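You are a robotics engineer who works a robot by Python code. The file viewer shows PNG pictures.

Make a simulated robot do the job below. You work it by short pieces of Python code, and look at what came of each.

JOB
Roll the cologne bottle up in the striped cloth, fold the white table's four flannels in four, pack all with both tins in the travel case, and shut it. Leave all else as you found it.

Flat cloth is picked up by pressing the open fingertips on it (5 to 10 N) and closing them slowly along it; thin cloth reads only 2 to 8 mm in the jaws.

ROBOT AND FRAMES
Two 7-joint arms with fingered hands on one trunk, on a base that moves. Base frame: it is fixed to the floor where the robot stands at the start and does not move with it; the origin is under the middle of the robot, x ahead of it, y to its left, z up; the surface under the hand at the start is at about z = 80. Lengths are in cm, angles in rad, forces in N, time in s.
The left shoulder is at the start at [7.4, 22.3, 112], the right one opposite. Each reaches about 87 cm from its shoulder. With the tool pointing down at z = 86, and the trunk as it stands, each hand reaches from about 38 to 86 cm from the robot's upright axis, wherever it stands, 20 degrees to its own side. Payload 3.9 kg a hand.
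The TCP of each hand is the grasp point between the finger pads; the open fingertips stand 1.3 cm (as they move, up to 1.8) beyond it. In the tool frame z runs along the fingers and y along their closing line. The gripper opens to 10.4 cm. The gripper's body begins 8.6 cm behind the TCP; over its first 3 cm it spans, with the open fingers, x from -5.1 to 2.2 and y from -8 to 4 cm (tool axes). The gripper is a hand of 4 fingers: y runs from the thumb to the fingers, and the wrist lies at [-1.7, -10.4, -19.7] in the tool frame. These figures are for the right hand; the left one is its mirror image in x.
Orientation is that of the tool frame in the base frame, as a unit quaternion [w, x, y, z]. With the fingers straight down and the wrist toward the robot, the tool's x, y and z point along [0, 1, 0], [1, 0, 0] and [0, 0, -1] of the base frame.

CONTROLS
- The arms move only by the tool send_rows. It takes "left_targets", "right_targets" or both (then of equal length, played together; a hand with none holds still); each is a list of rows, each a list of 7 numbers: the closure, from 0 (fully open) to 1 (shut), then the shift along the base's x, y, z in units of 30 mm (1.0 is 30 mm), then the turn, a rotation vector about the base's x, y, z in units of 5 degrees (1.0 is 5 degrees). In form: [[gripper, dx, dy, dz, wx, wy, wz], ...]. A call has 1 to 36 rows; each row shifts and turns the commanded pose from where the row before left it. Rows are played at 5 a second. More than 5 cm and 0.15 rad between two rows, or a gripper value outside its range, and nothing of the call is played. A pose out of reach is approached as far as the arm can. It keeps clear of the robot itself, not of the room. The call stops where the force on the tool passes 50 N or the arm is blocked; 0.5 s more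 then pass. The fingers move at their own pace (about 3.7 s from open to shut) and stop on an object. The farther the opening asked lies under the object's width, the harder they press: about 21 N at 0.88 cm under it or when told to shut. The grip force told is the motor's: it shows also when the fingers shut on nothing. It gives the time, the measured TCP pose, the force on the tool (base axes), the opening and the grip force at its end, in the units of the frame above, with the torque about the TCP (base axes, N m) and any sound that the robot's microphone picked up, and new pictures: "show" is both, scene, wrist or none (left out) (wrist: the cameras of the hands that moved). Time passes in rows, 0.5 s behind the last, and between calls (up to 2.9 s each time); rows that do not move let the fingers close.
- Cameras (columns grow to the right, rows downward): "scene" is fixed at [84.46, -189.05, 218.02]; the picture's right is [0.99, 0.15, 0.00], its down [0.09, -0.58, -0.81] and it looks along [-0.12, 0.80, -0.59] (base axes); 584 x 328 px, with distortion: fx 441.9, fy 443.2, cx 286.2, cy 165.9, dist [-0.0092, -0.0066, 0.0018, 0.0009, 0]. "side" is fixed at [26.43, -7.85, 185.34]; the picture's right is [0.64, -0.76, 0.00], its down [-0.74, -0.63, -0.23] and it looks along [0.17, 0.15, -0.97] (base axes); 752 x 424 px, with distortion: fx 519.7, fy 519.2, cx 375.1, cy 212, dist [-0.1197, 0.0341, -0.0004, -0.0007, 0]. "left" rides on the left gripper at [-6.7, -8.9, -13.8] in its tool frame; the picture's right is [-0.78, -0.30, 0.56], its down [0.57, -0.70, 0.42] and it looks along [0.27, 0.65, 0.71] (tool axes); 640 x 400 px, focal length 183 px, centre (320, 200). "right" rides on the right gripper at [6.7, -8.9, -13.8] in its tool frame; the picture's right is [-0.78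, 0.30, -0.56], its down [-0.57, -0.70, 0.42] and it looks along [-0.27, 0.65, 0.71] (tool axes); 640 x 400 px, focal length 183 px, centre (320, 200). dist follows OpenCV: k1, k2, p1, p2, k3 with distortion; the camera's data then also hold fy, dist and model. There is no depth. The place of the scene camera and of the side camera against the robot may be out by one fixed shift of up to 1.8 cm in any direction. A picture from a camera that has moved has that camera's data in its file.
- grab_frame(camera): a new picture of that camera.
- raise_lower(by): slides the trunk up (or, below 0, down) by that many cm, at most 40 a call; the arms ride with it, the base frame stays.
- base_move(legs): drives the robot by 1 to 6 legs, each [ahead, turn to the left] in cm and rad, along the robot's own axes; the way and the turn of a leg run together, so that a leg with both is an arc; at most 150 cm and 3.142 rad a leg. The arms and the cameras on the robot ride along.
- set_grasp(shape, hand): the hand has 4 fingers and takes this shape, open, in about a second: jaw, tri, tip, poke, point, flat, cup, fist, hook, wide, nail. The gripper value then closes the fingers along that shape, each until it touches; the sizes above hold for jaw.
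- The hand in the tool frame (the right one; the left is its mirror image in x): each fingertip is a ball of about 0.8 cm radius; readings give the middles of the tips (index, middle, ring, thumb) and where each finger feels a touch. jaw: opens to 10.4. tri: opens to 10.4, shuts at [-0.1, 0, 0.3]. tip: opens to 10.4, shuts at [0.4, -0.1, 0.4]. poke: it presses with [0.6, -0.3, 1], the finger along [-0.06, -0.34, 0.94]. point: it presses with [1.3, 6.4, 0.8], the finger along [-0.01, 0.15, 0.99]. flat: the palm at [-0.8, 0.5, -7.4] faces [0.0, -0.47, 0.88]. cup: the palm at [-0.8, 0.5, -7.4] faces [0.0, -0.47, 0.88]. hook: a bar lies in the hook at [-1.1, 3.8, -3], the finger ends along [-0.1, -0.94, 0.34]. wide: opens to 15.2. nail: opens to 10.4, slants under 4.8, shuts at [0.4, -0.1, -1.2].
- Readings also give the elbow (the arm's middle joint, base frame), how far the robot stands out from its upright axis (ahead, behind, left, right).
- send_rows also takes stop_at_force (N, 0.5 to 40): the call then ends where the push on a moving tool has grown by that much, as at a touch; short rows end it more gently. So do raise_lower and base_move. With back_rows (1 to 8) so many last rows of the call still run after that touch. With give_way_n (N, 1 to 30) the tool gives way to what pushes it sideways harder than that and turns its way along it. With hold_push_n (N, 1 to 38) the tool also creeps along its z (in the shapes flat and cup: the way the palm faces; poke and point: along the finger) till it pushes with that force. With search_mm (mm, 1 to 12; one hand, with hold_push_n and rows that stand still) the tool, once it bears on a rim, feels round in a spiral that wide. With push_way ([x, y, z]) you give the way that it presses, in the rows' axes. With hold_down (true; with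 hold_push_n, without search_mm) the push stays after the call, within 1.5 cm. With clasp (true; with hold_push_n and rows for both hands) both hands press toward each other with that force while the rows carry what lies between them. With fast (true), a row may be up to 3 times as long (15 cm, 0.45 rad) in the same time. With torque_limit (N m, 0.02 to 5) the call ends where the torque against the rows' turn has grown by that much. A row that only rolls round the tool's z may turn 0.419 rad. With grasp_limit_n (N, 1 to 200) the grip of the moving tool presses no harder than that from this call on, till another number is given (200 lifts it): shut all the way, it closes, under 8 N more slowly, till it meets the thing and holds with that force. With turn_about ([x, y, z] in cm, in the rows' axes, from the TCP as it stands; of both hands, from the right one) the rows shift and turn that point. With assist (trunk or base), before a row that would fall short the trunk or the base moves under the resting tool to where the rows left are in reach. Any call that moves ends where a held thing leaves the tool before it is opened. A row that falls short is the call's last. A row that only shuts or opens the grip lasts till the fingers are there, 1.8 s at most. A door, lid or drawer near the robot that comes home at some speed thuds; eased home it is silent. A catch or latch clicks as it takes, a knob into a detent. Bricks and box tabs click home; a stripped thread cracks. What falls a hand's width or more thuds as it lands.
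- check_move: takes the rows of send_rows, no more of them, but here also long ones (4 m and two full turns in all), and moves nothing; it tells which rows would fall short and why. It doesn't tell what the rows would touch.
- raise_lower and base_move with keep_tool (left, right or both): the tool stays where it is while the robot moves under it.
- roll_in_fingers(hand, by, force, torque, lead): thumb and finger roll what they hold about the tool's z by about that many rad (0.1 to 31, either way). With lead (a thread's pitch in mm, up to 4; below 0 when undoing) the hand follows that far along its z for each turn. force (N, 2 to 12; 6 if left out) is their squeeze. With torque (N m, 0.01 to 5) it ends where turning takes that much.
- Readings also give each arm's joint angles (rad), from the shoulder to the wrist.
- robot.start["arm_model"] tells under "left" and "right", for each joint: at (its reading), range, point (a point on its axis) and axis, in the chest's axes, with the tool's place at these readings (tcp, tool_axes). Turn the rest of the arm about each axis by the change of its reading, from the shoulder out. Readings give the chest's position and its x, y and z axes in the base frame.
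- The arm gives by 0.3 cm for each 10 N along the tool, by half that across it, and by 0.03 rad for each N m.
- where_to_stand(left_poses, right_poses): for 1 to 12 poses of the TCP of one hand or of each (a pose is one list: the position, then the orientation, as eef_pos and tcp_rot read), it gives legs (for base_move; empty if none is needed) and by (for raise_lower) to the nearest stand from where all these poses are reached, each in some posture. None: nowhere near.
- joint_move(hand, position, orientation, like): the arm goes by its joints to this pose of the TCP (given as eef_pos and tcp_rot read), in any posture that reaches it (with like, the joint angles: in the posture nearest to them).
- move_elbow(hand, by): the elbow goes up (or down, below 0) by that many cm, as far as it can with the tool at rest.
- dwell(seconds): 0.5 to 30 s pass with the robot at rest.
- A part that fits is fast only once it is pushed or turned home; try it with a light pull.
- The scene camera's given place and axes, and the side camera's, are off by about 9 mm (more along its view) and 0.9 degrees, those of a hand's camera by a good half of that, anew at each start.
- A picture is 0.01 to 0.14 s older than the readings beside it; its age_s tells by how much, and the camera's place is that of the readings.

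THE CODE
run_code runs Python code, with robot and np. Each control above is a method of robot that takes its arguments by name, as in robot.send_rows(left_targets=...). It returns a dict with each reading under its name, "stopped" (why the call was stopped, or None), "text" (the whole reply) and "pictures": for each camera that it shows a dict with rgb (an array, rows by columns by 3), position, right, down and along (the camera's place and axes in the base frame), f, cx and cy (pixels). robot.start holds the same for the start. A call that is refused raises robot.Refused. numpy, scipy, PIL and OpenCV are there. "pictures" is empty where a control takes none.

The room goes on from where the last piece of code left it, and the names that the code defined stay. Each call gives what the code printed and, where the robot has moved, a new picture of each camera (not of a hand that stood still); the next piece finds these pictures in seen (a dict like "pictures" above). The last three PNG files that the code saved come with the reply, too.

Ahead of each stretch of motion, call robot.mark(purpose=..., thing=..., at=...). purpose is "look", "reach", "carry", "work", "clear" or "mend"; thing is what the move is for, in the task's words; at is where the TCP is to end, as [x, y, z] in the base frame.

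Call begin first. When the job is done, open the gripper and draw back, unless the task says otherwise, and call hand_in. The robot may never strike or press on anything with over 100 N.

Request:
begin()

```text
The code runs in /workdir/runs/start0.
time_s: 0.0
left_eef_pos: [50.6, 33.09, 99.57]
left_tcp_rot: [-0.001, 0.708, 0.706, -0.003]
left_contact_force: [0.0, 0.0, 0.0]
left_torque: [0.0, 0.0, 0.0]
left_grip_width: 10.37
left_grasp_force: 0.2
left_shape: jaw
left_fingertips: [[-1.21, 5.79, 0.28], [1.12, 6.05, 0.4], [3.51, 5.96, -0.04], [0.03, -5.96, 0.11]]
left_joint angles: [0.197, 1.049, 0.14, 2.306, 0.965, -1.646, 0.607]
left_elbow: [14.41, 47.31, 98.9]
right_eef_pos: [53.5, -9.02, 101.81]
right_tcp_rot: [0.002, 0.708, 0.706, -0.001]
right_contact_force: [0.0, 0.0, 0.0]
right_torque: [0.0, 0.0, 0.0]
right_grip_width: 10.37
right_grasp_force: 0.1
right_shape: jaw
right_fingertips: [[1.23, 5.93, 0.33], [-1.09, 5.96, 0.36], [-3.53, 5.94, 0.01], [-0.06, -6.03, 0.04]]
right_joint angles: [1.108, 0.986, -0.632, 1.944, -2.138, 1.674, -2.178]
right_elbow: [30.9, -40.61, 110.1]
trunk travel left (down, up): [-57.3, 36.7]
robot x, y, heading: [0.14, -0.54, 0.005]
stands out: [61.0, 24.0, 55.0, 48.0]
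chest position: [0.02, -0.03, 112.0]
chest axes: [[1.0, 0.0, -0.0002], [0.0, 1.0, -0.0001], [0.0002, 0.0001, 1.0]]
at 0 s; pictures: scene, right, left, side
```

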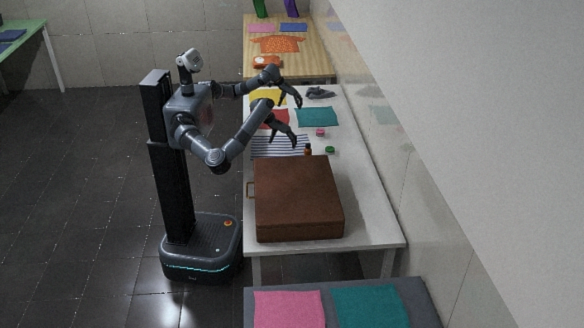

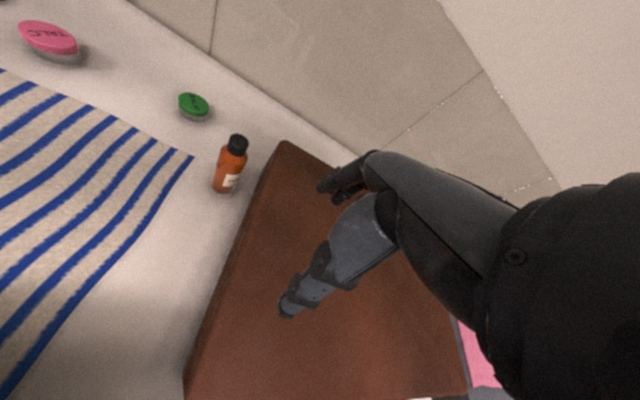

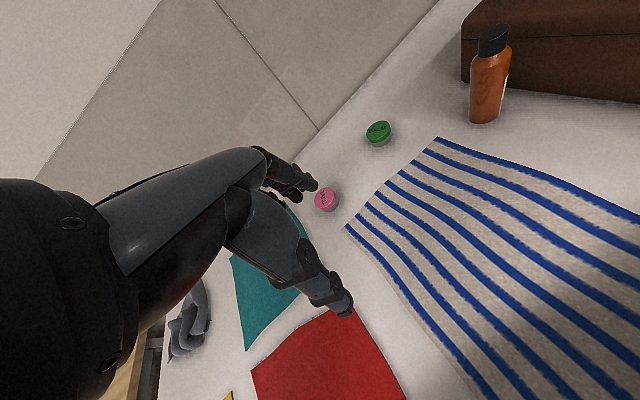

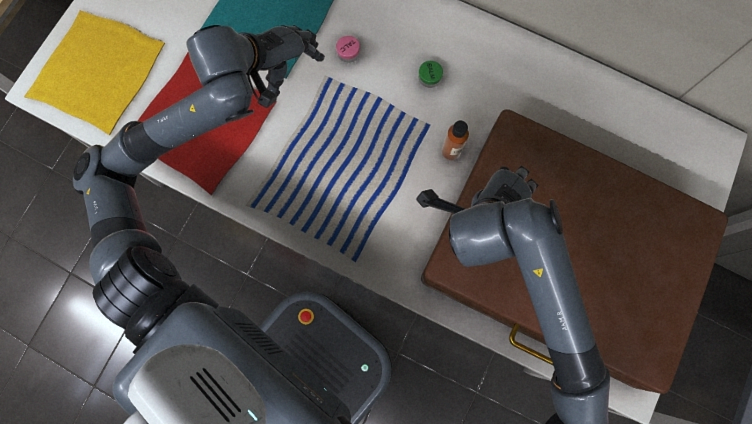

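```python
import os, cv2, json
from PIL import Image
S=robot.start
print(S.keys())
for k,v in S['pictures'].items():
    print(k,{a:(b if a!='rgb' else b.shape) for a,b in v.items()})
print(S['arm_model'])
def sv(pic,name,scale=2,crop=None):
    im=pic['rgb']
    if crop is not None:
        x0,y0,x1,y1=crop; im=im[y0:y1,x0:x1]
    im=cv2.resize(np.ascontiguousarray(im),None,fx=scale,fy=scale,interpolation=cv2.INTER_CUBIC)
    Image.fromarray(im).save(name)
P=S['pictures']
sv(P['scene'],'a.png',5,(200,0,460,328))
sv(P['side'],'b.png',2)
print(os.getcwd())
```

```text
dict_keys(['stopped', 'text', 'time_s', 'left_eef_pos', 'left_tcp_rot', 'left_contact_force', 'left_torque', 'left_grip_width', 'left_grasp_force', 'left_shape', 'left_fingertips', 'left_joint angles', 'left_elbow', 'right_eef_pos', 'right_tcp_rot', 'right_contact_force', 'right_torque', 'right_grip_width', 'right_grasp_force', 'right_shape', 'right_fingertips', 'right_joint angles', 'right_elbow', 'trunk travel left (down, up)', 'robot x, y, heading', 'stands out', 'chest position', 'chest axes', 'pictures', 'arm_model'])
scene {'position': array([  84.46, -189.05,  218.02]), 'right': array([0.988 , 0.1543, 0.    ]), 'down': array([ 0.0906, -0.5802, -0.8094]), 'along': array([-0.1249,  0.7997, -0.5872]), 'f': 441.9, 'cx': 286.2, 'cy': 165.9, 'fy': 443.2, 'dist': array([-0.0092, -0.0066,  0.0018,  0.0009,  0.    ]), 'model': 'radial', 'age_s': 0.049, 'rgb': (328, 584, 3)}
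right {'position': array([ 44.68,  -2.22, 115.57]), 'right': array([ 0.2926, -0.7748,  0.5605]), 'down': array([-0.7031, -0.5716, -0.4229]), 'along': array([ 0.6481, -0.2704, -0.712 ]), 'f': 183.0, 'cx': 320.0, 'cy': 200.0, 'age_s': 0.031, 'rgb': (400, 640, 3)}
left {'position': array([ 41.83,  26.42, 113.49]), 'right': array([-0.3009, -0.777 , -0.553 ]), 'down': array([-0.7026,  0.5727, -0.4224]), 'along': array([ 0.6448,  0.2614, -0.7182]), 'f': 183.0, 'cx': 320.0, 'cy': 200.0, 'age_s': 0.015, 'rgb': (400, 640, 3)}
side {'position': array([ 26.43,  -7.85, 185.34]), 'right': array([ 0.6443, -0.7647,  0.    ]), 'down': array([-0.7446, -0.6274, -0.2281]), 'along': array([ 0.1744,  0.1469, -0.9736]), 'f': 519.7, 'cx': 375.1, 'cy': 212.0, 'fy': 519.2, 'dist': array([-0.1197,  0.0341, -0.0004, -0.0007,  0.    ]), 'model': 'radial', 'age_s': 0.023, 'rgb': (424, 752, 3)}
{'left': {'at': [0.19687, 1.04877, 0.13928, 2.30575, 0.96464, -1.64602, 0.60772], 'range': [[-1.15192, 2.96706], [-0.40143, 2.56563], [-2.56563, 2.56563], [0.03491, 2.51327], [-2.86234, 2.86234], [-2.00713, 2.00713], [-3.00197, 3.00197]], 'point': [[6.98, 15.35, 0.01], [7.38, 22.29, 0.05], [8.63, 29.77, -4.16], [14.37, 47.27, -13.07], [23.25, 42.99, -7.53], [40.23, 34.85, 7.32], [43.51, 34.83, 2.91]], 'axis': [[0.0, -0.9553, -0.2956], [0.9806, -0.0578, 0.1871], [-0.1434, -0.8626, 0.4851], [0.2682, -0.5057, -0.82], [-0.6105, 0.5692, -0.5507], [-0.4596, -0.8209, -0.3389], [-0.5973, 0.0033, 0.802]], 'slides': [False, False, False, False, False, False, False], 'tcp': [50.56, 33.1, -12.39], 'tool_axes': [[0.0021, 1.0, -0.0026], [1.0, -0.0021, -0.0056], [-0.0056, -0.0026, -1.0]]}, 'right': {'at': [1.10881, 0.98594, -0.63111, 1.94395, -2.13768, 1.67377, -2.17765], 'range': [[-1.15192, 2.96706], [-0.40143, 2.56563], [-2.56563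, 2.56563], [0.03491, 2.51327], [-2.86234, 2.86234], [-2.00713, 2.00713], [-3.00197, 3.00197]], 'point': [[6.98, -15.36, 0.01], [8.82, -21.98, 1.09], [14.83, -28.11, -0.14], [30.92, -40.63, -1.84], [37.89, -33.03, 2.79], [43.0, -10.58, 9.49], [46.32, -10.61, 5.1]], 'axis': [[0.0, -0.9554, 0.2955], [-0.4457, -0.2645, -0.8552], [0.6927, -0.707, -0.1423], [-0.1949, -0.3735, 0.9069], [0.394, 0.8169, 0.4211], [-0.6531, 0.5713, -0.4971], [0.6028, -0.0053, -0.7979]], 'slides': [False, False, False, False, False, False, False], 'tcp': [53.48, -9.01, -10.16], 'tool_axes': [[0.0042, 1.0, -0.0035], [1.0, -0.0042, 0.0012], [0.0012, -0.0035, -1.0]]}}
/workdir/runs/start0
at 0 s; pictures: a.png, b.png
```

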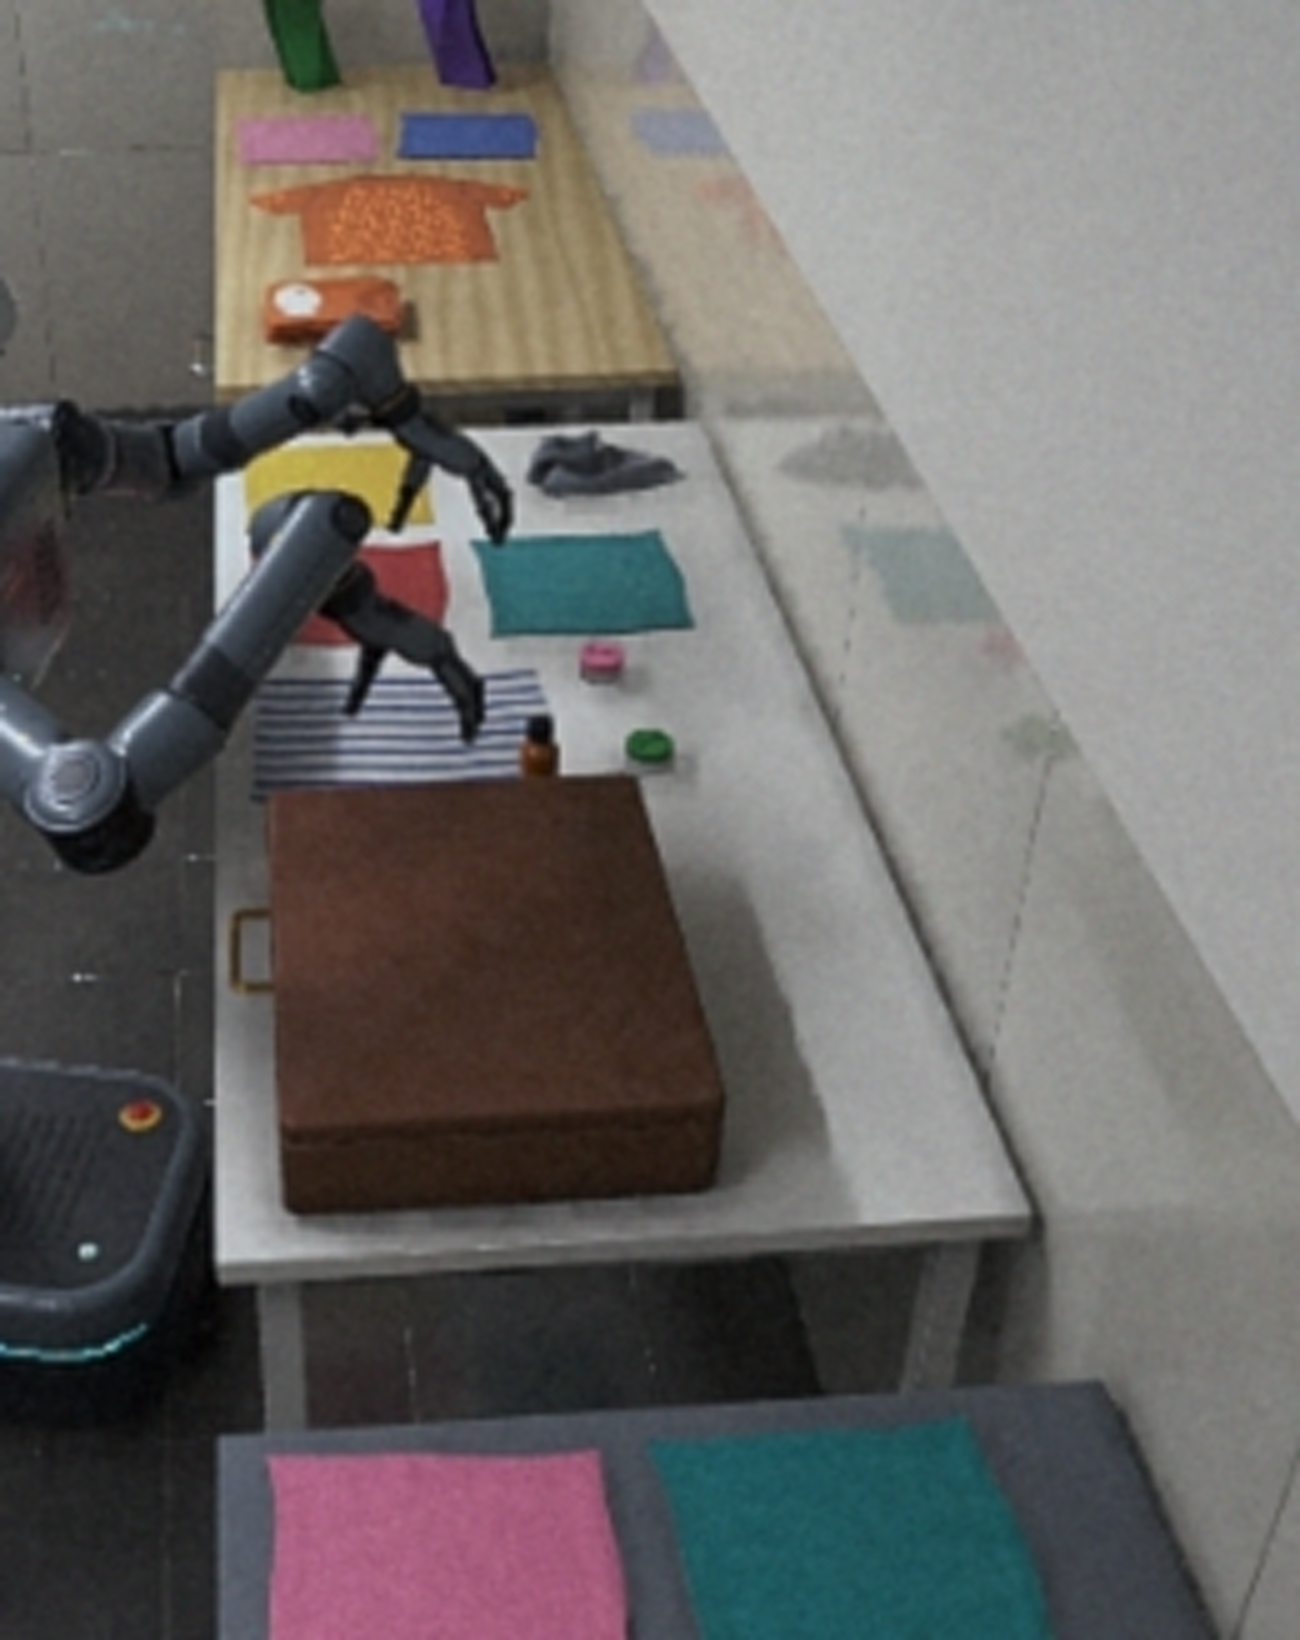

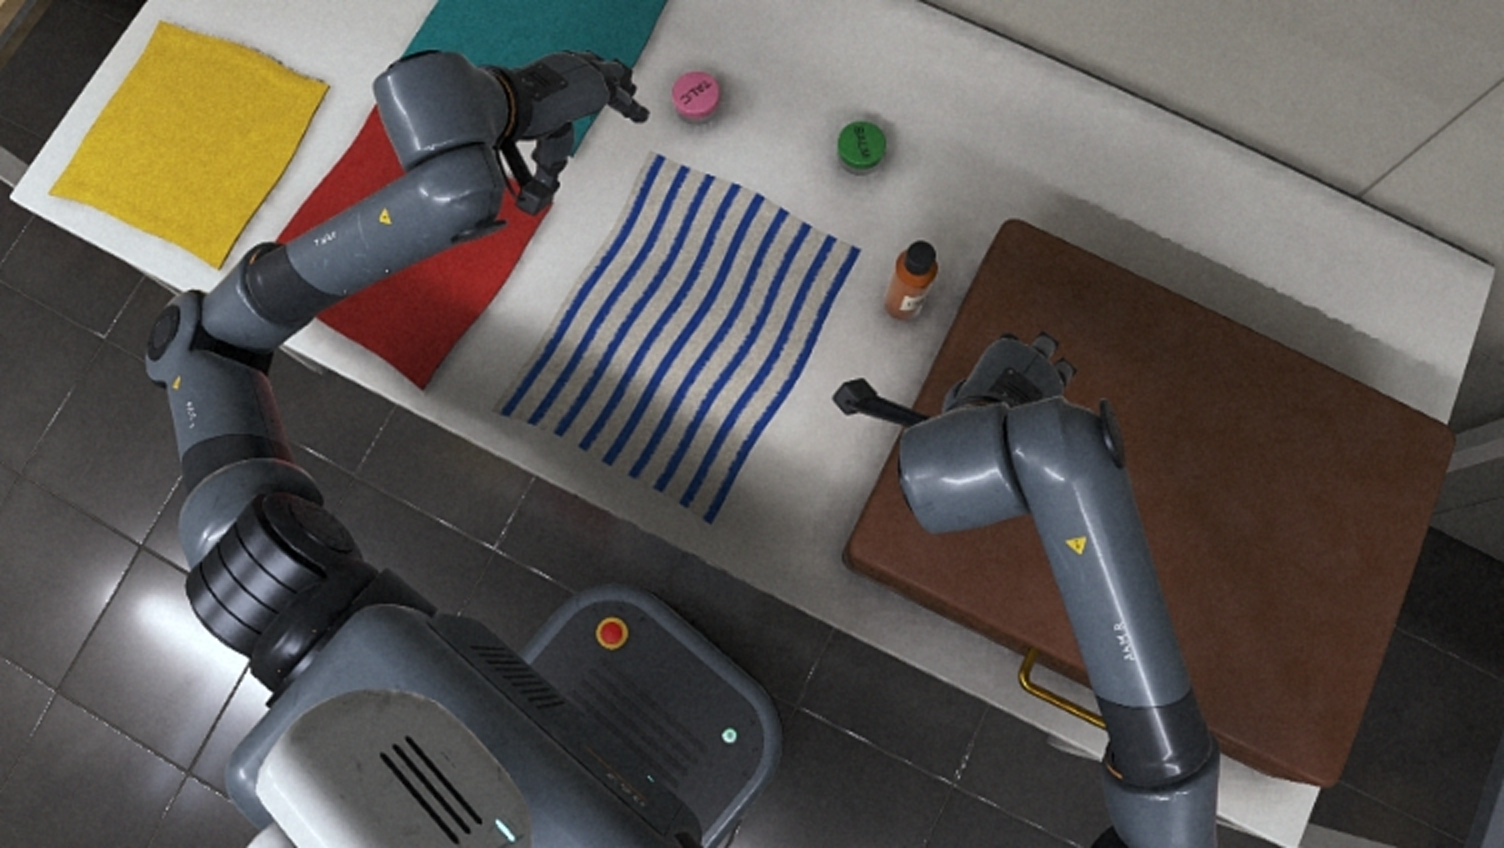

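```python
from scipy.spatial.transform import Rotation as R
np.set_printoptions(precision=2,suppress=True,linewidth=150)
def proj(pic,X):
    X=np.asarray(X,float); d=X-pic['position']
    x=d@pic['right'];y=d@pic['down'];z=d@pic['along']
    z=np.where(z<1e-3,1e-3,z)
    x=x/z;y=y/z
    if 'dist' in pic:
        k1,k2,p1,p2,k3=pic['dist'];r2=x*x+y*y
        c=1+k1*r2+k2*r2**2+k3*r2**3
        x,y=x*c+2*p1*x*y+p2*(r2+2*x*x), y*c+p1*(r2+2*y*y)+2*p2*x*y
    return np.stack([pic['cx']+pic['f']*x,pic['cy']+pic.get('fy',pic['f'])*y],-1)
def ray(pic,u,v):
    x=(u-pic['cx'])/pic['f'];y=(v-pic['cy'])/pic.get('fy',pic['f'])
    if 'dist' in pic:
        k1,k2,p1,p2,k3=pic['dist'];x0,y0=x,y
        for _ in range(30):
            r2=x*x+y*y;c=1+k1*r2+k2*r2**2+k3*r2**3
            x,y=(x0-2*p1*x*y-p2*(r2+2*x*x))/c,(y0-p1*(r2+2*y*y)-2*p2*x*y)/c
    d=x*pic['right']+y*pic['down']+pic['along']
    return d/np.linalg.norm(d)
def onz(pic,u,v,z=80.):
    d=ray(pic,u,v);t=(z-pic['position'][2])/d[2]
    return pic['position']+t*d
def tri(*obs):
    A=np.zeros((3,3));b=np.zeros(3);L=[]
    for pic,u,v in obs:
        d=ray(pic,u,v);M=np.eye(3)-np.outer(d,d);A+=M;b+=M@pic['position'];L.append((M,pic['position']))
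    X=np.linalg.solve(A,b)
    return X,[round(float(np.linalg.norm(M@(X-p))),2) for M,p in L]
def ortho(pic,name,xr,yr,z=80.,s=8,grid=10,marks=()):
    # x up, y to the left
    xs=np.arange(xr[1],xr[0],-1/s);ys=np.arange(yr[1],yr[0],-1/s)
    X,Y=np.meshgrid(xs,ys,indexing='ij')
    uv=proj(pic,np.stack([X,Y,np.full_like(X,z)],-1)).astype(np.float32)
    im=cv2.remap(np.ascontiguousarray(pic['rgb']),uv[...,0],uv[...,1],cv2.INTER_CUBIC)
    ov=im.copy()
    if grid:
        for x in np.arange(np.ceil(xr[0]/grid)*grid,xr[1],grid):
            r=int(round((xr[1]-x)*s));cv2.line(ov,(0,r),(im.shape[1],r),(0,255,255),1)
        for y in np.arange(np.ceil(yr[0]/grid)*grid,yr[1],grid):
            c=int(round((yr[1]-y)*s));cv2.line(ov,(c,0),(c,im.shape[0]),(0,255,255),1)
        im=cv2.addWeighted(im,0.7,ov,0.3,0)
        for x in np.arange(np.ceil(xr[0]/grid)*grid,xr[1],grid):
            r=int(round((xr[1]-x)*s));cv2.putText(im,'%d'%x,(2,r-2),0,0.45,(255,0,255),1)
        for y in np.arange(np.ceil(yr[0]/grid)*grid,yr[1],grid):
            c=int(round((yr[1]-y)*s));cv2.putText(im,'%d'%y,(c+2,12),0,0.45,(255,0,255),1)
    for m in marks:
        cv2.circle(im,(int(round((yr[1]-m[1])*s)),int(round((xr[1]-m[0])*s))),3,(255,0,255),-1)
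    if name: Image.fromarray(im).save(name)
    return im
ortho(P['side'],'a.png',(0,110),(-75,110),80,8)
ortho(P['scene'],'b.png',(0,110),(-75,110),80,8)
```

```text
at 0 s; pictures: a.png, b.png
```

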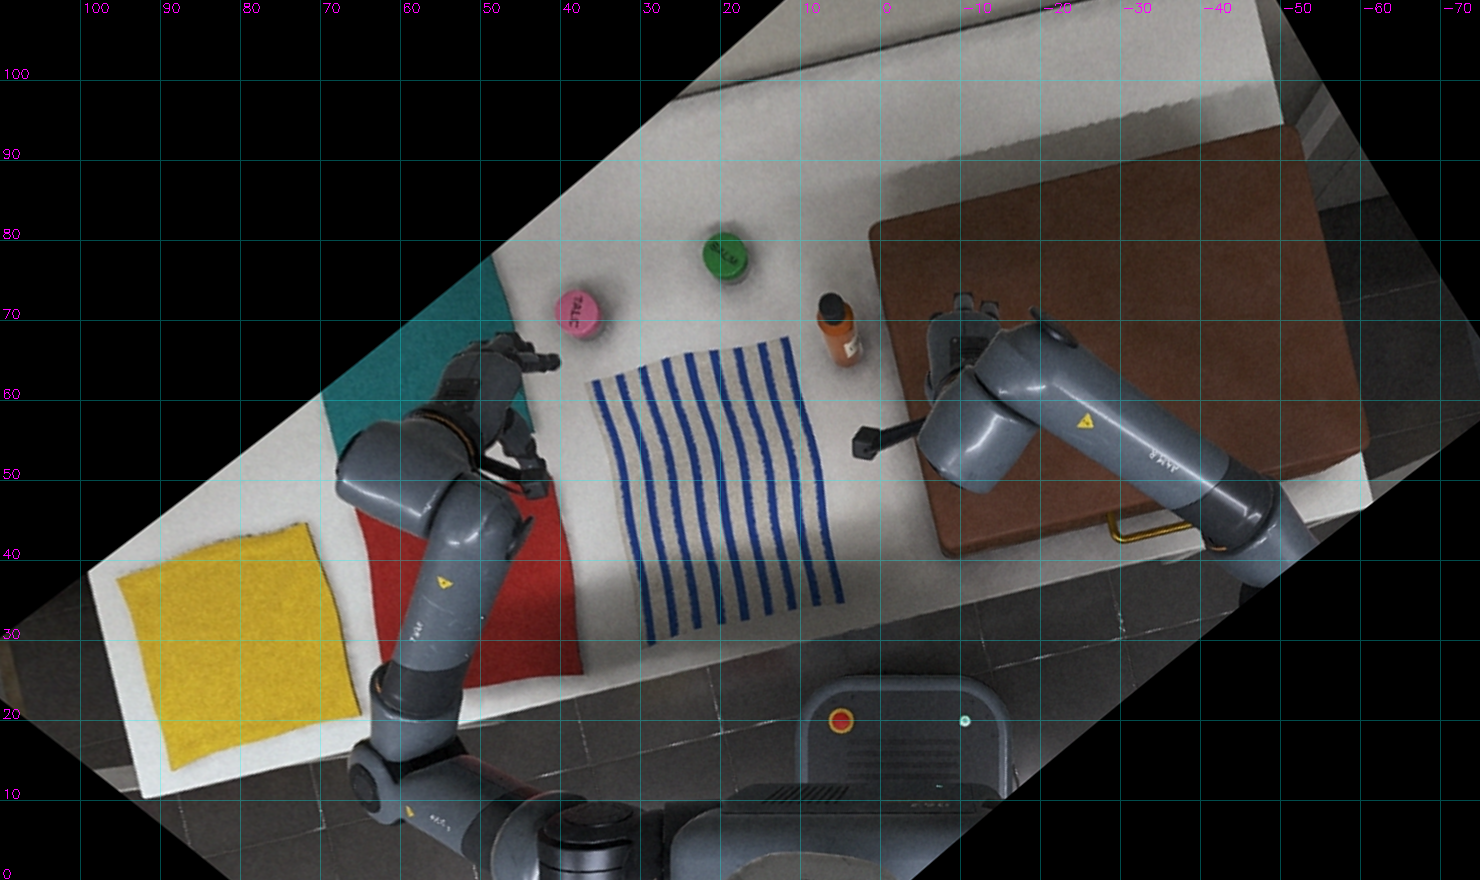

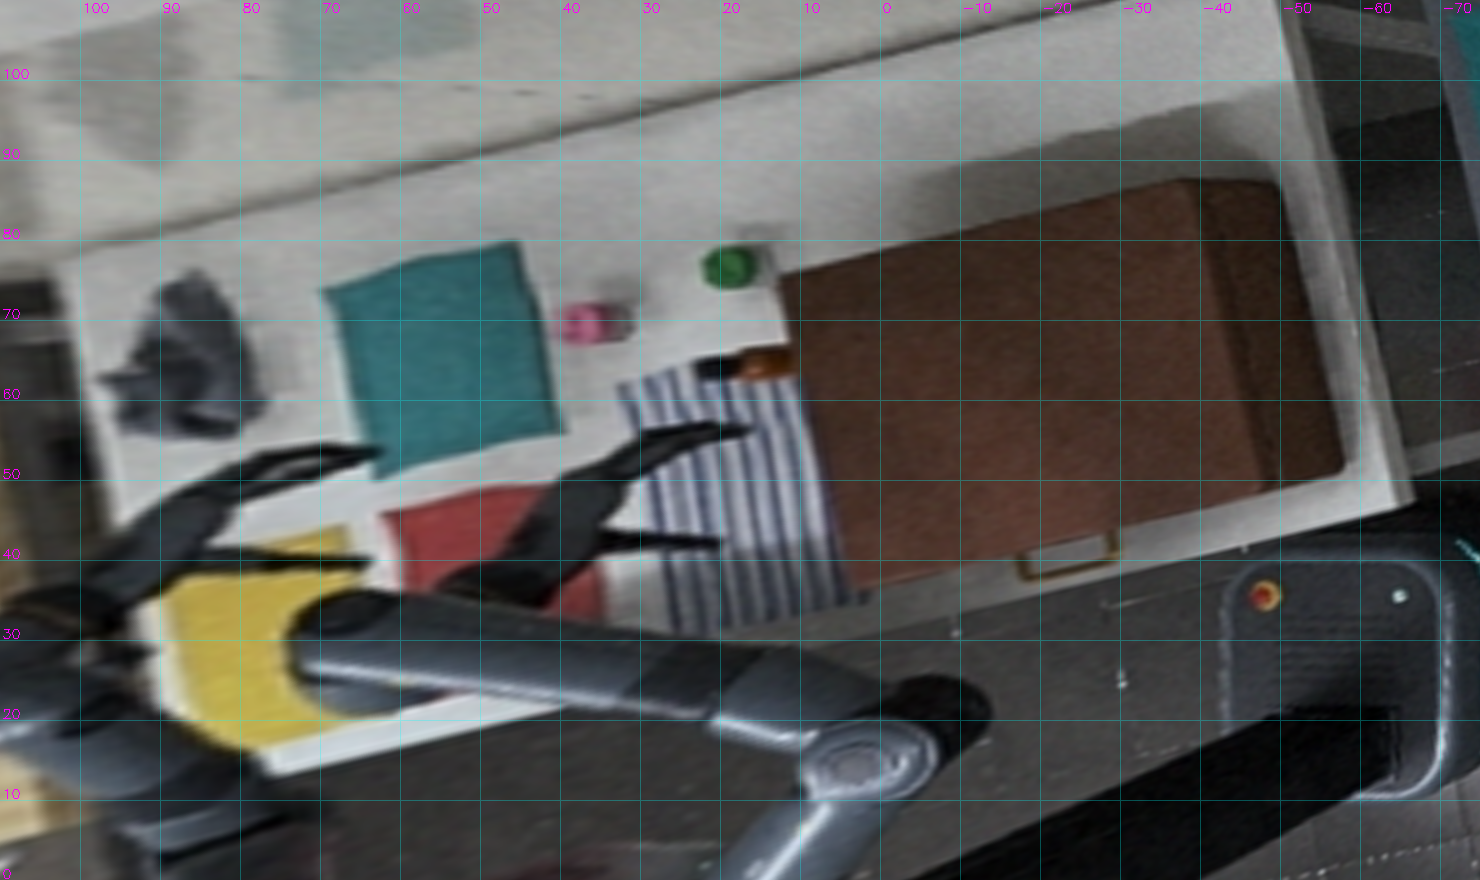

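```python
ortho(P['left'],'a.png',(0,110),(-30,110),80,9)
ortho(P['right'],'b.png',(20,110),(-60,60),80,9)
a=cv2.resize(P['left']['rgb'],None,fx=2.3,fy=2.3,interpolation=cv2.INTER_CUBIC)
b=cv2.resize(P['right']['rgb'],None,fx=2.3,fy=2.3,interpolation=cv2.INTER_CUBIC)
Image.fromarray(np.vstack([a,b])).save('c.png')
```

```text
at 0 s; pictures: a.png, b.png, c.png
```

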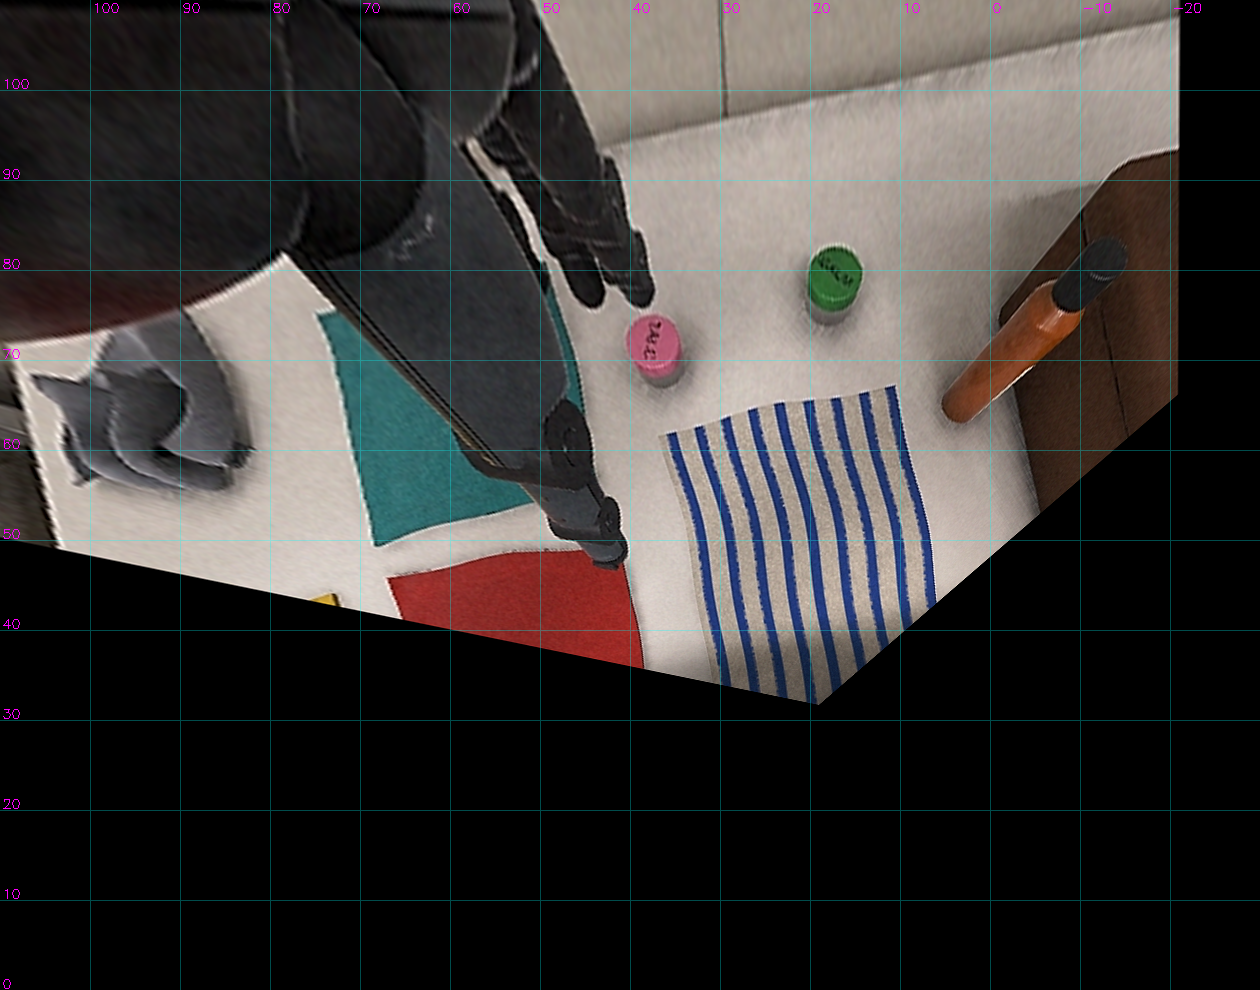

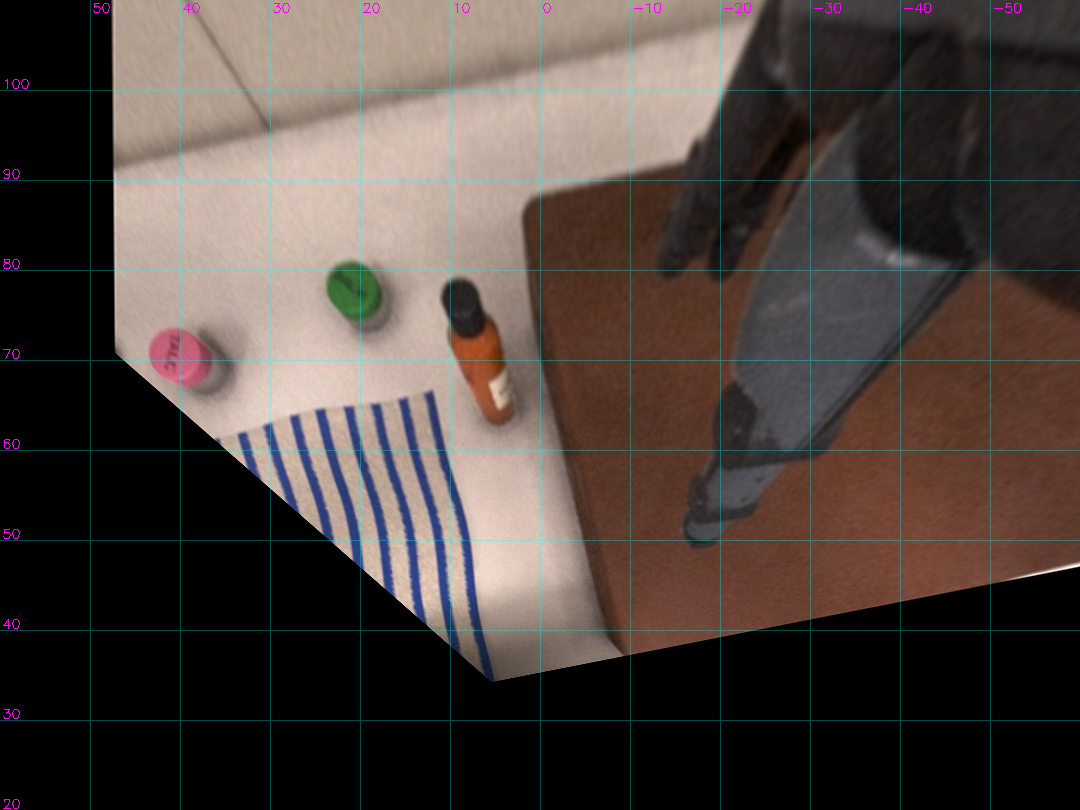

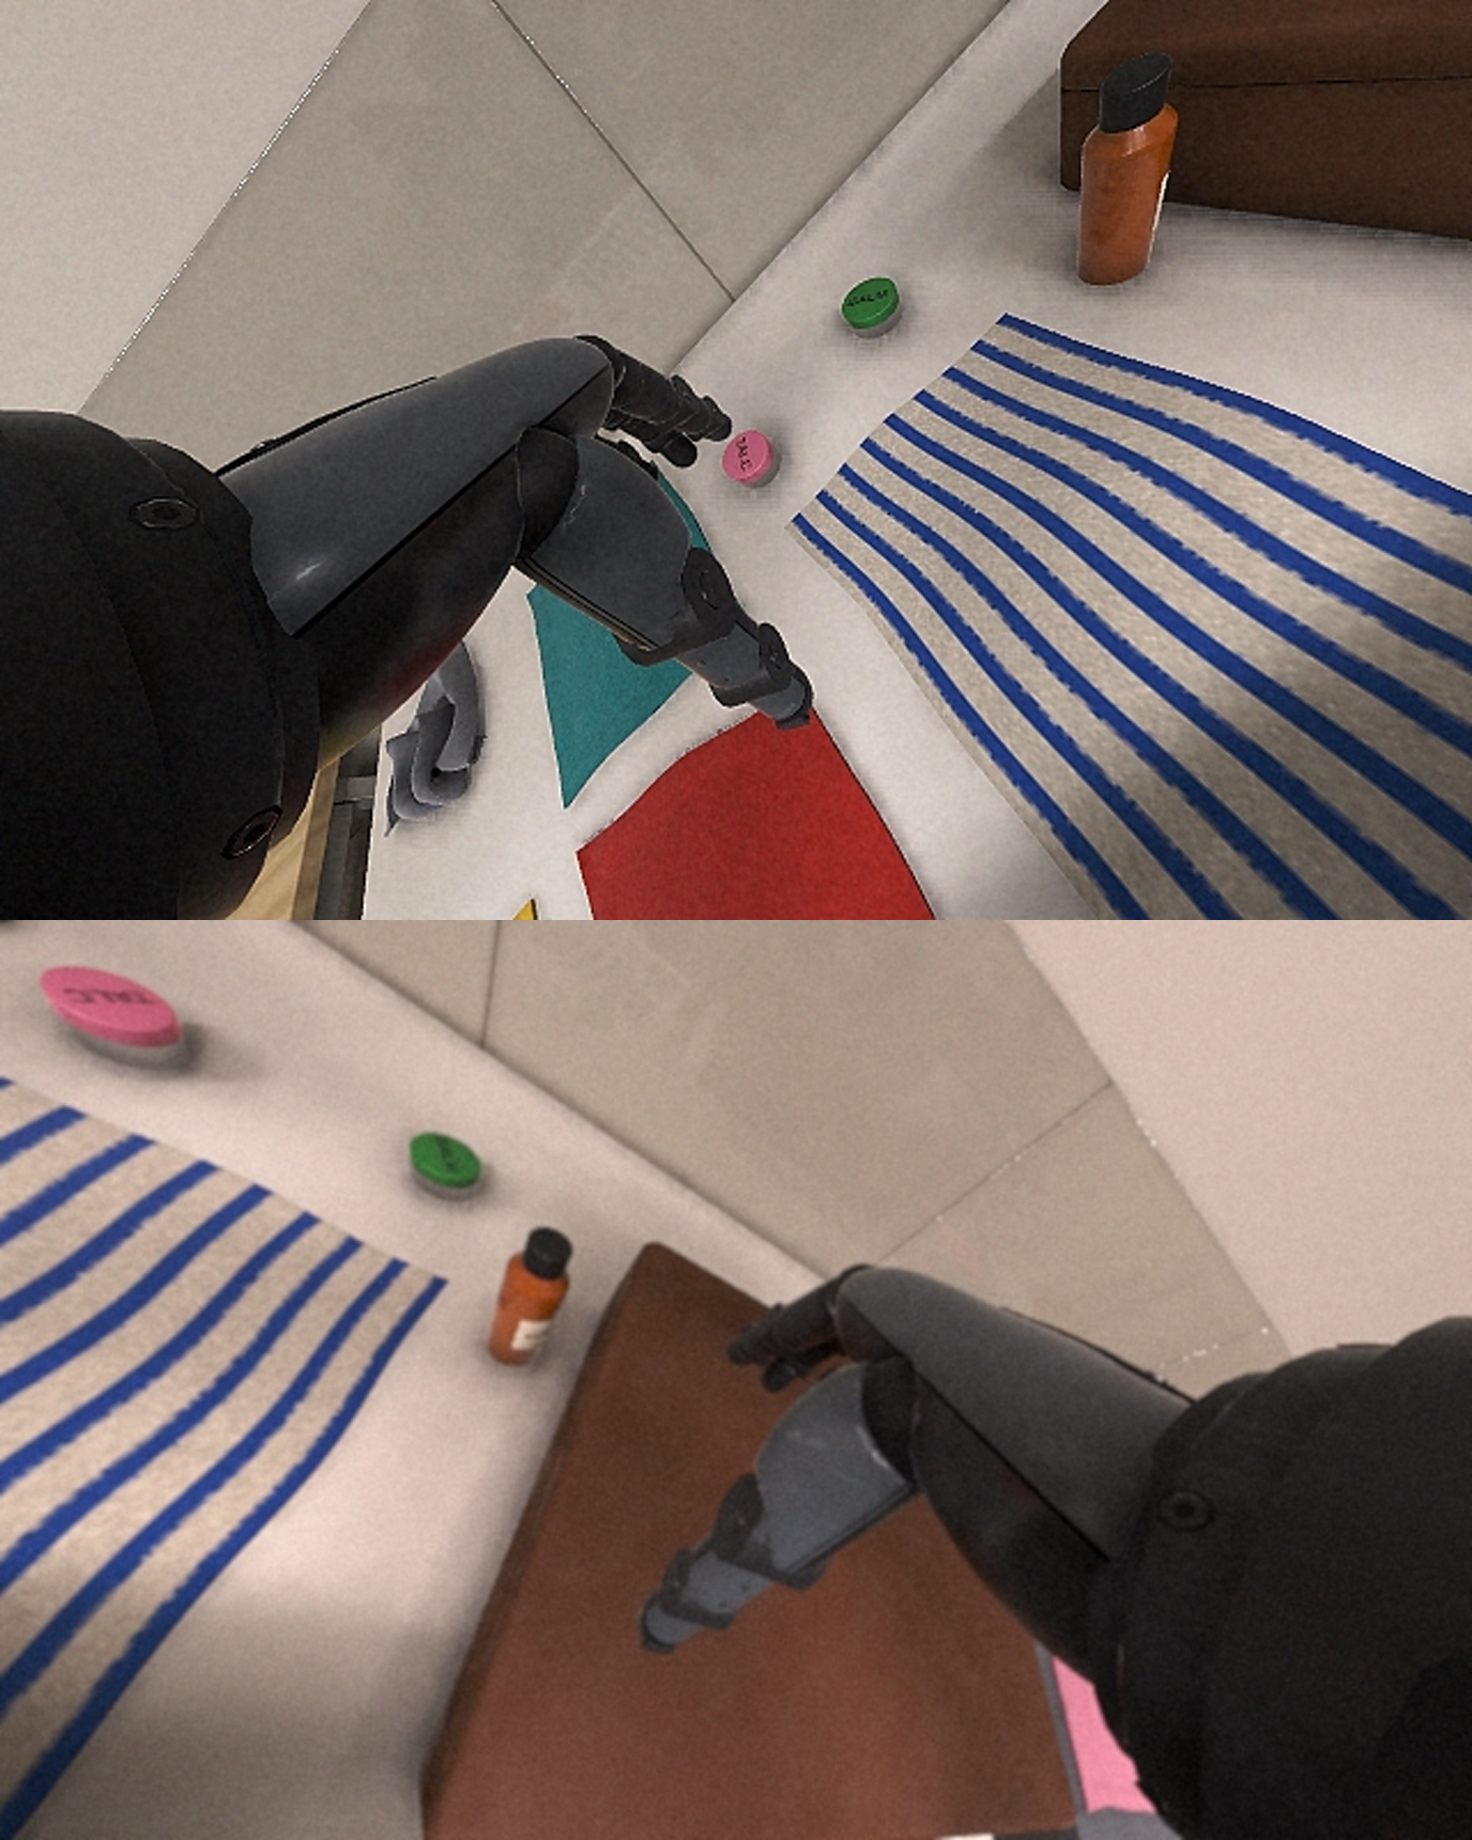

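```python
def grab(cam,n=4):
    ims=[]
    for i in range(n):
        r=robot.grab_frame(camera=cam)
        p=r['pictures'][cam]; ims.append(p['rgb'].astype(np.float32))
    p=dict(p);p['rgb']=np.clip(np.mean(ims,0)+.5,0,255).astype(np.uint8)
    return p
def zoom(pic,crop,s,name=None,step=20,gamma=1.0,pts=()):
    x0,y0,x1,y1=crop
    im=cv2.resize(np.ascontiguousarray(pic['rgb'][y0:y1,x0:x1]),None,fx=s,fy=s,interpolation=cv2.INTER_CUBIC)
    if gamma!=1: im=(255*(im/255.)**gamma).astype(np.uint8)
    for x in range(int(np.ceil(x0/step)*step),x1,step):
        c=int((x-x0+.5)*s);cv2.line(im,(c,0),(c,8),(255,0,255),1);cv2.putText(im,str(x),(c+2,18),0,0.4,(255,0,255),1)
    for y in range(int(np.ceil(y0/step)*step),y1,step):
        c=int((y-y0+.5)*s);cv2.line(im,(0,c),(8,c),(255,0,255),1);cv2.putText(im,str(y),(10,c+4),0,0.4,(255,0,255),1)
    for p in pts:
        cv2.circle(im,(int(round((p[0]-x0+.5)*s-.5)),int(round((p[1]-y0+.5)*s-.5))),3,(0,255,0),-1)
    if name: Image.fromarray(im).save(name)
    return im
G0={c:grab(c,8) for c in ['scene','side','left','right']}
zoom(G0['scene'],(230,70,420,270),7,'a.png',gamma=0.8)
zoom(G0['side'],(480,280,700,424),6,'b.png',gamma=0.6)
zoom(G0['left'],(130,200,330,400),6,'c.png',gamma=0.8)
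```

```text
at 0 s; pictures: a.png, b.png, c.png
```

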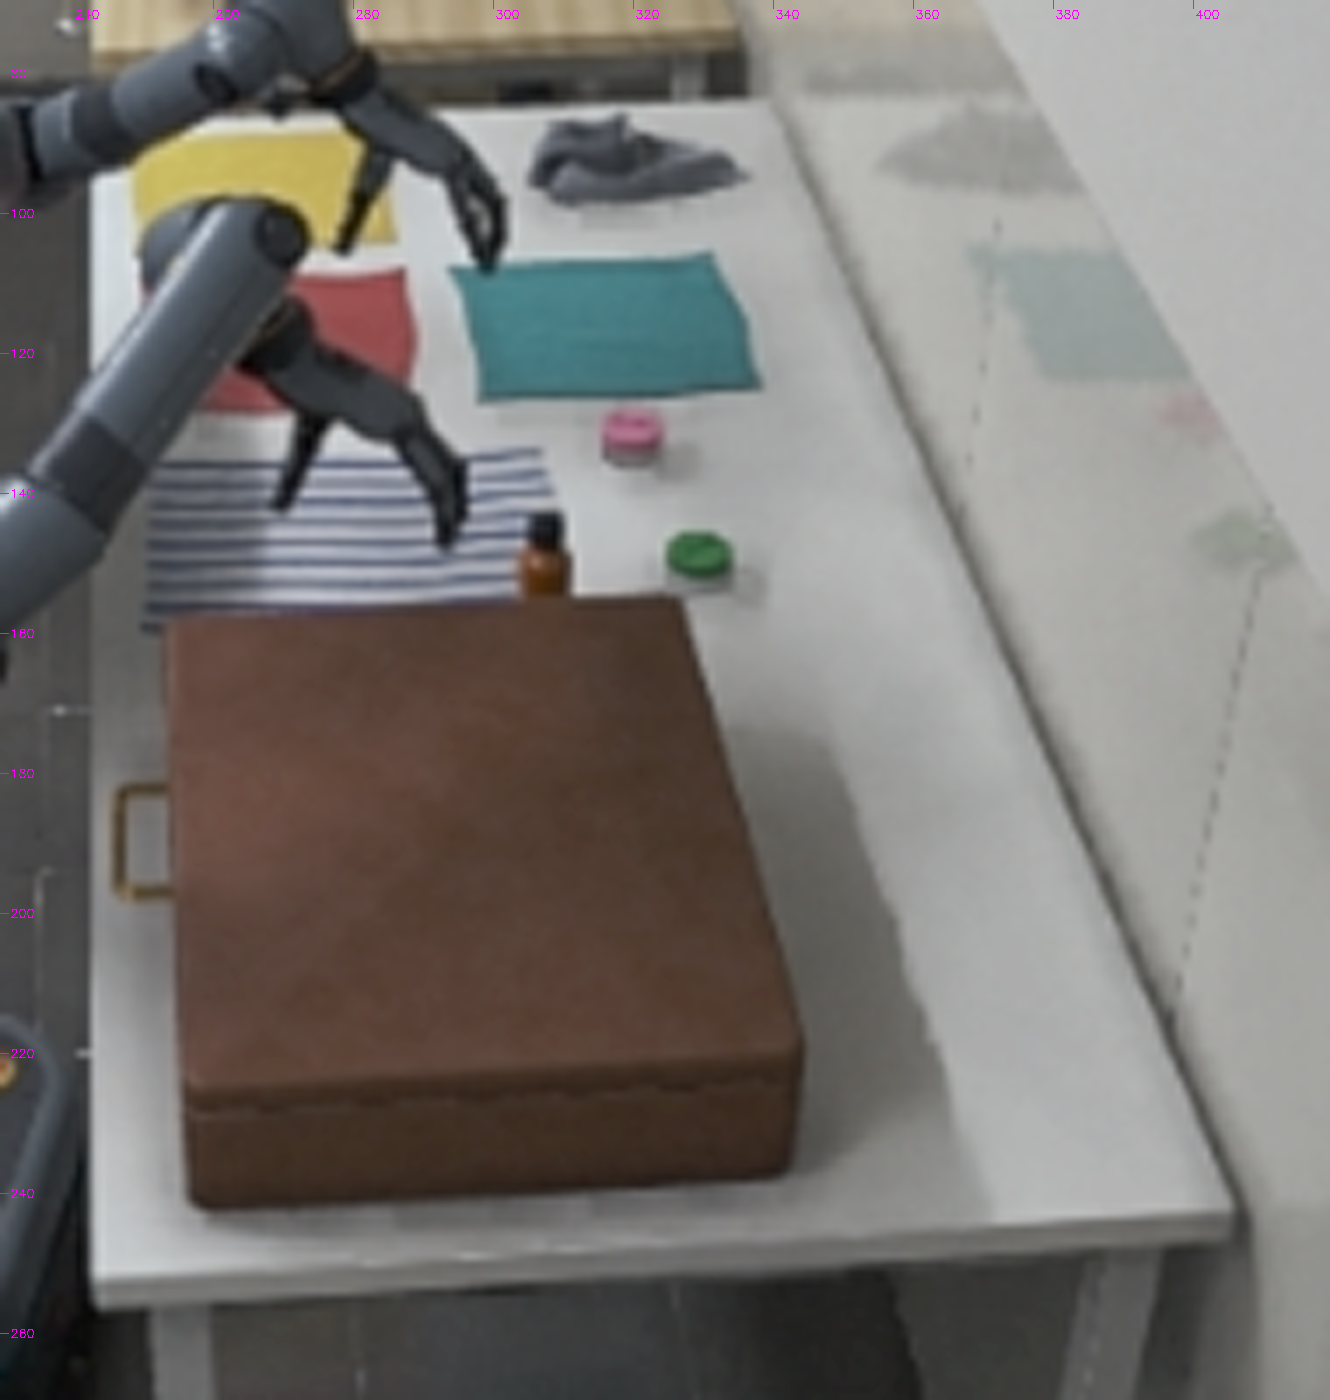

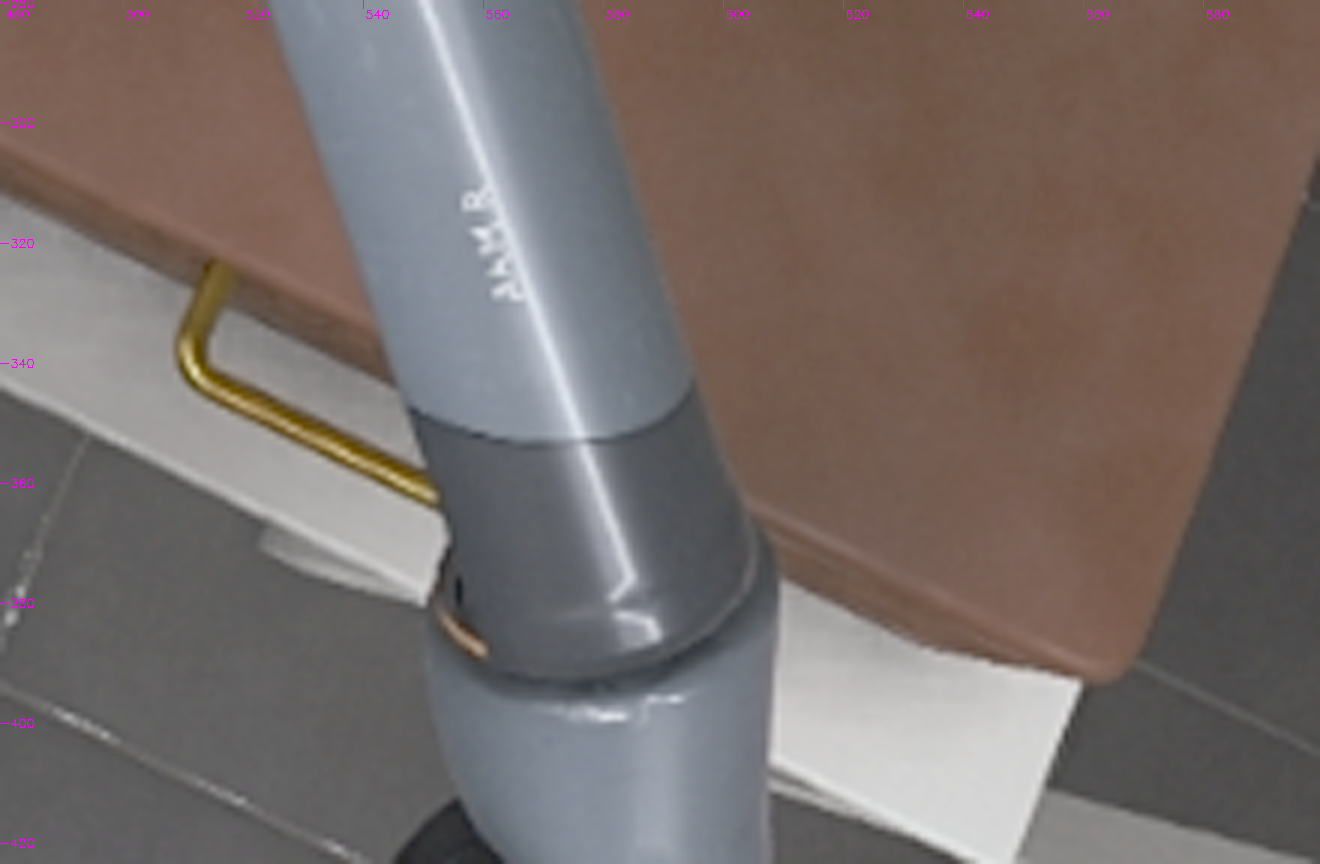

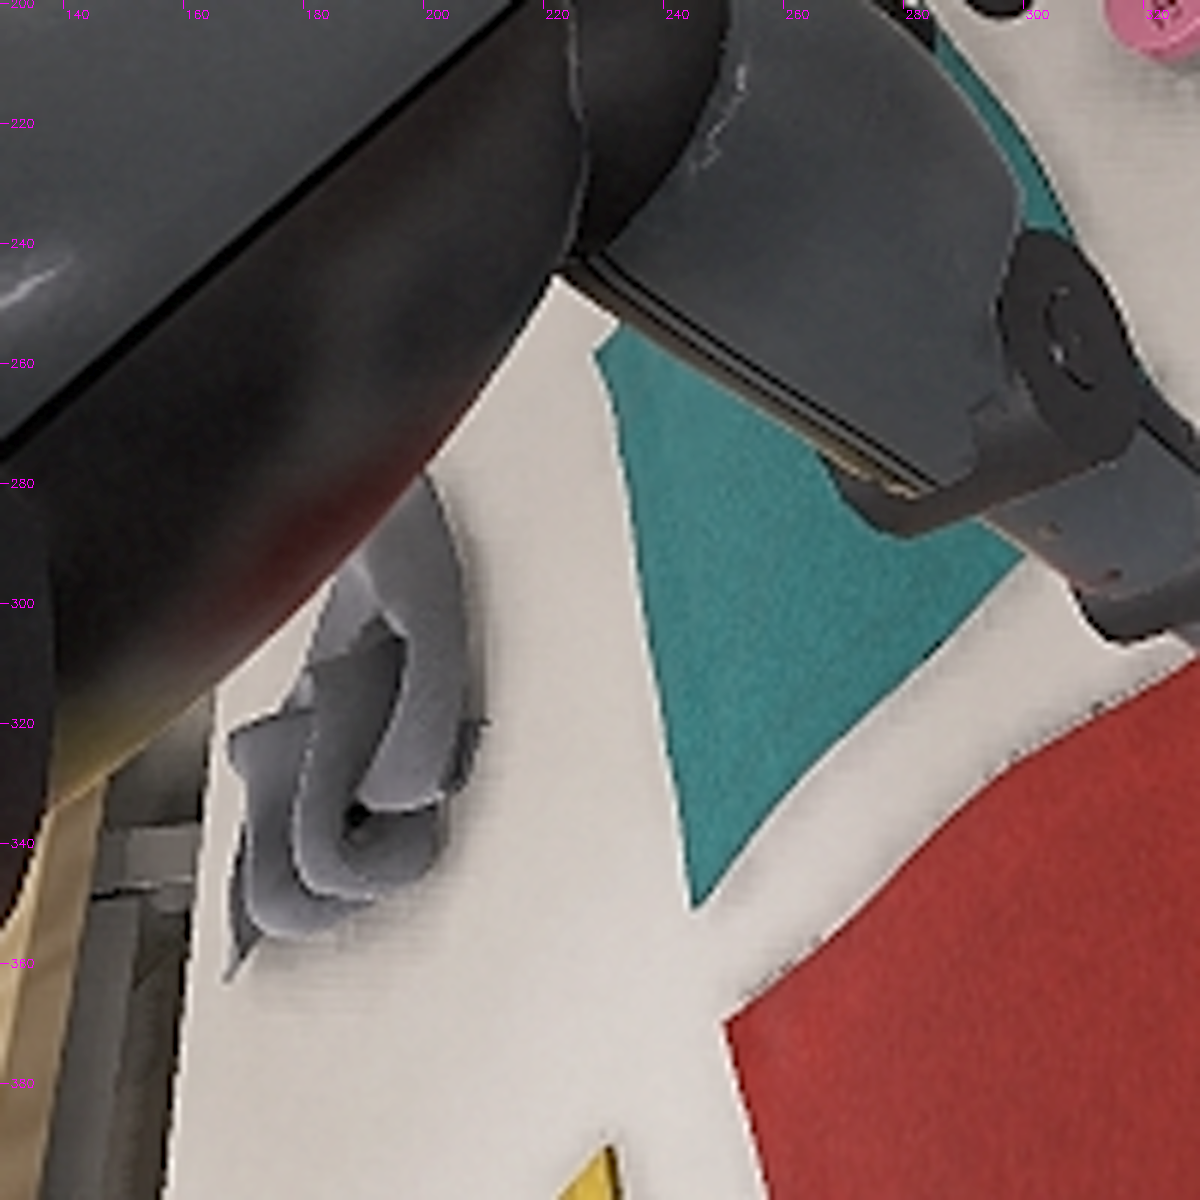

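```python
zoom(G0['side'],(230,10,530,280),5,'a.png',gamma=0.8)
zoom(G0['left'],(270,0,560,260),5,'b.png',gamma=0.8)
zoom(G0['right'],(0,0,340,220),4,'c.png',gamma=0.8)
```

```text
at 0 s; pictures: a.png, b.png, c.png
```

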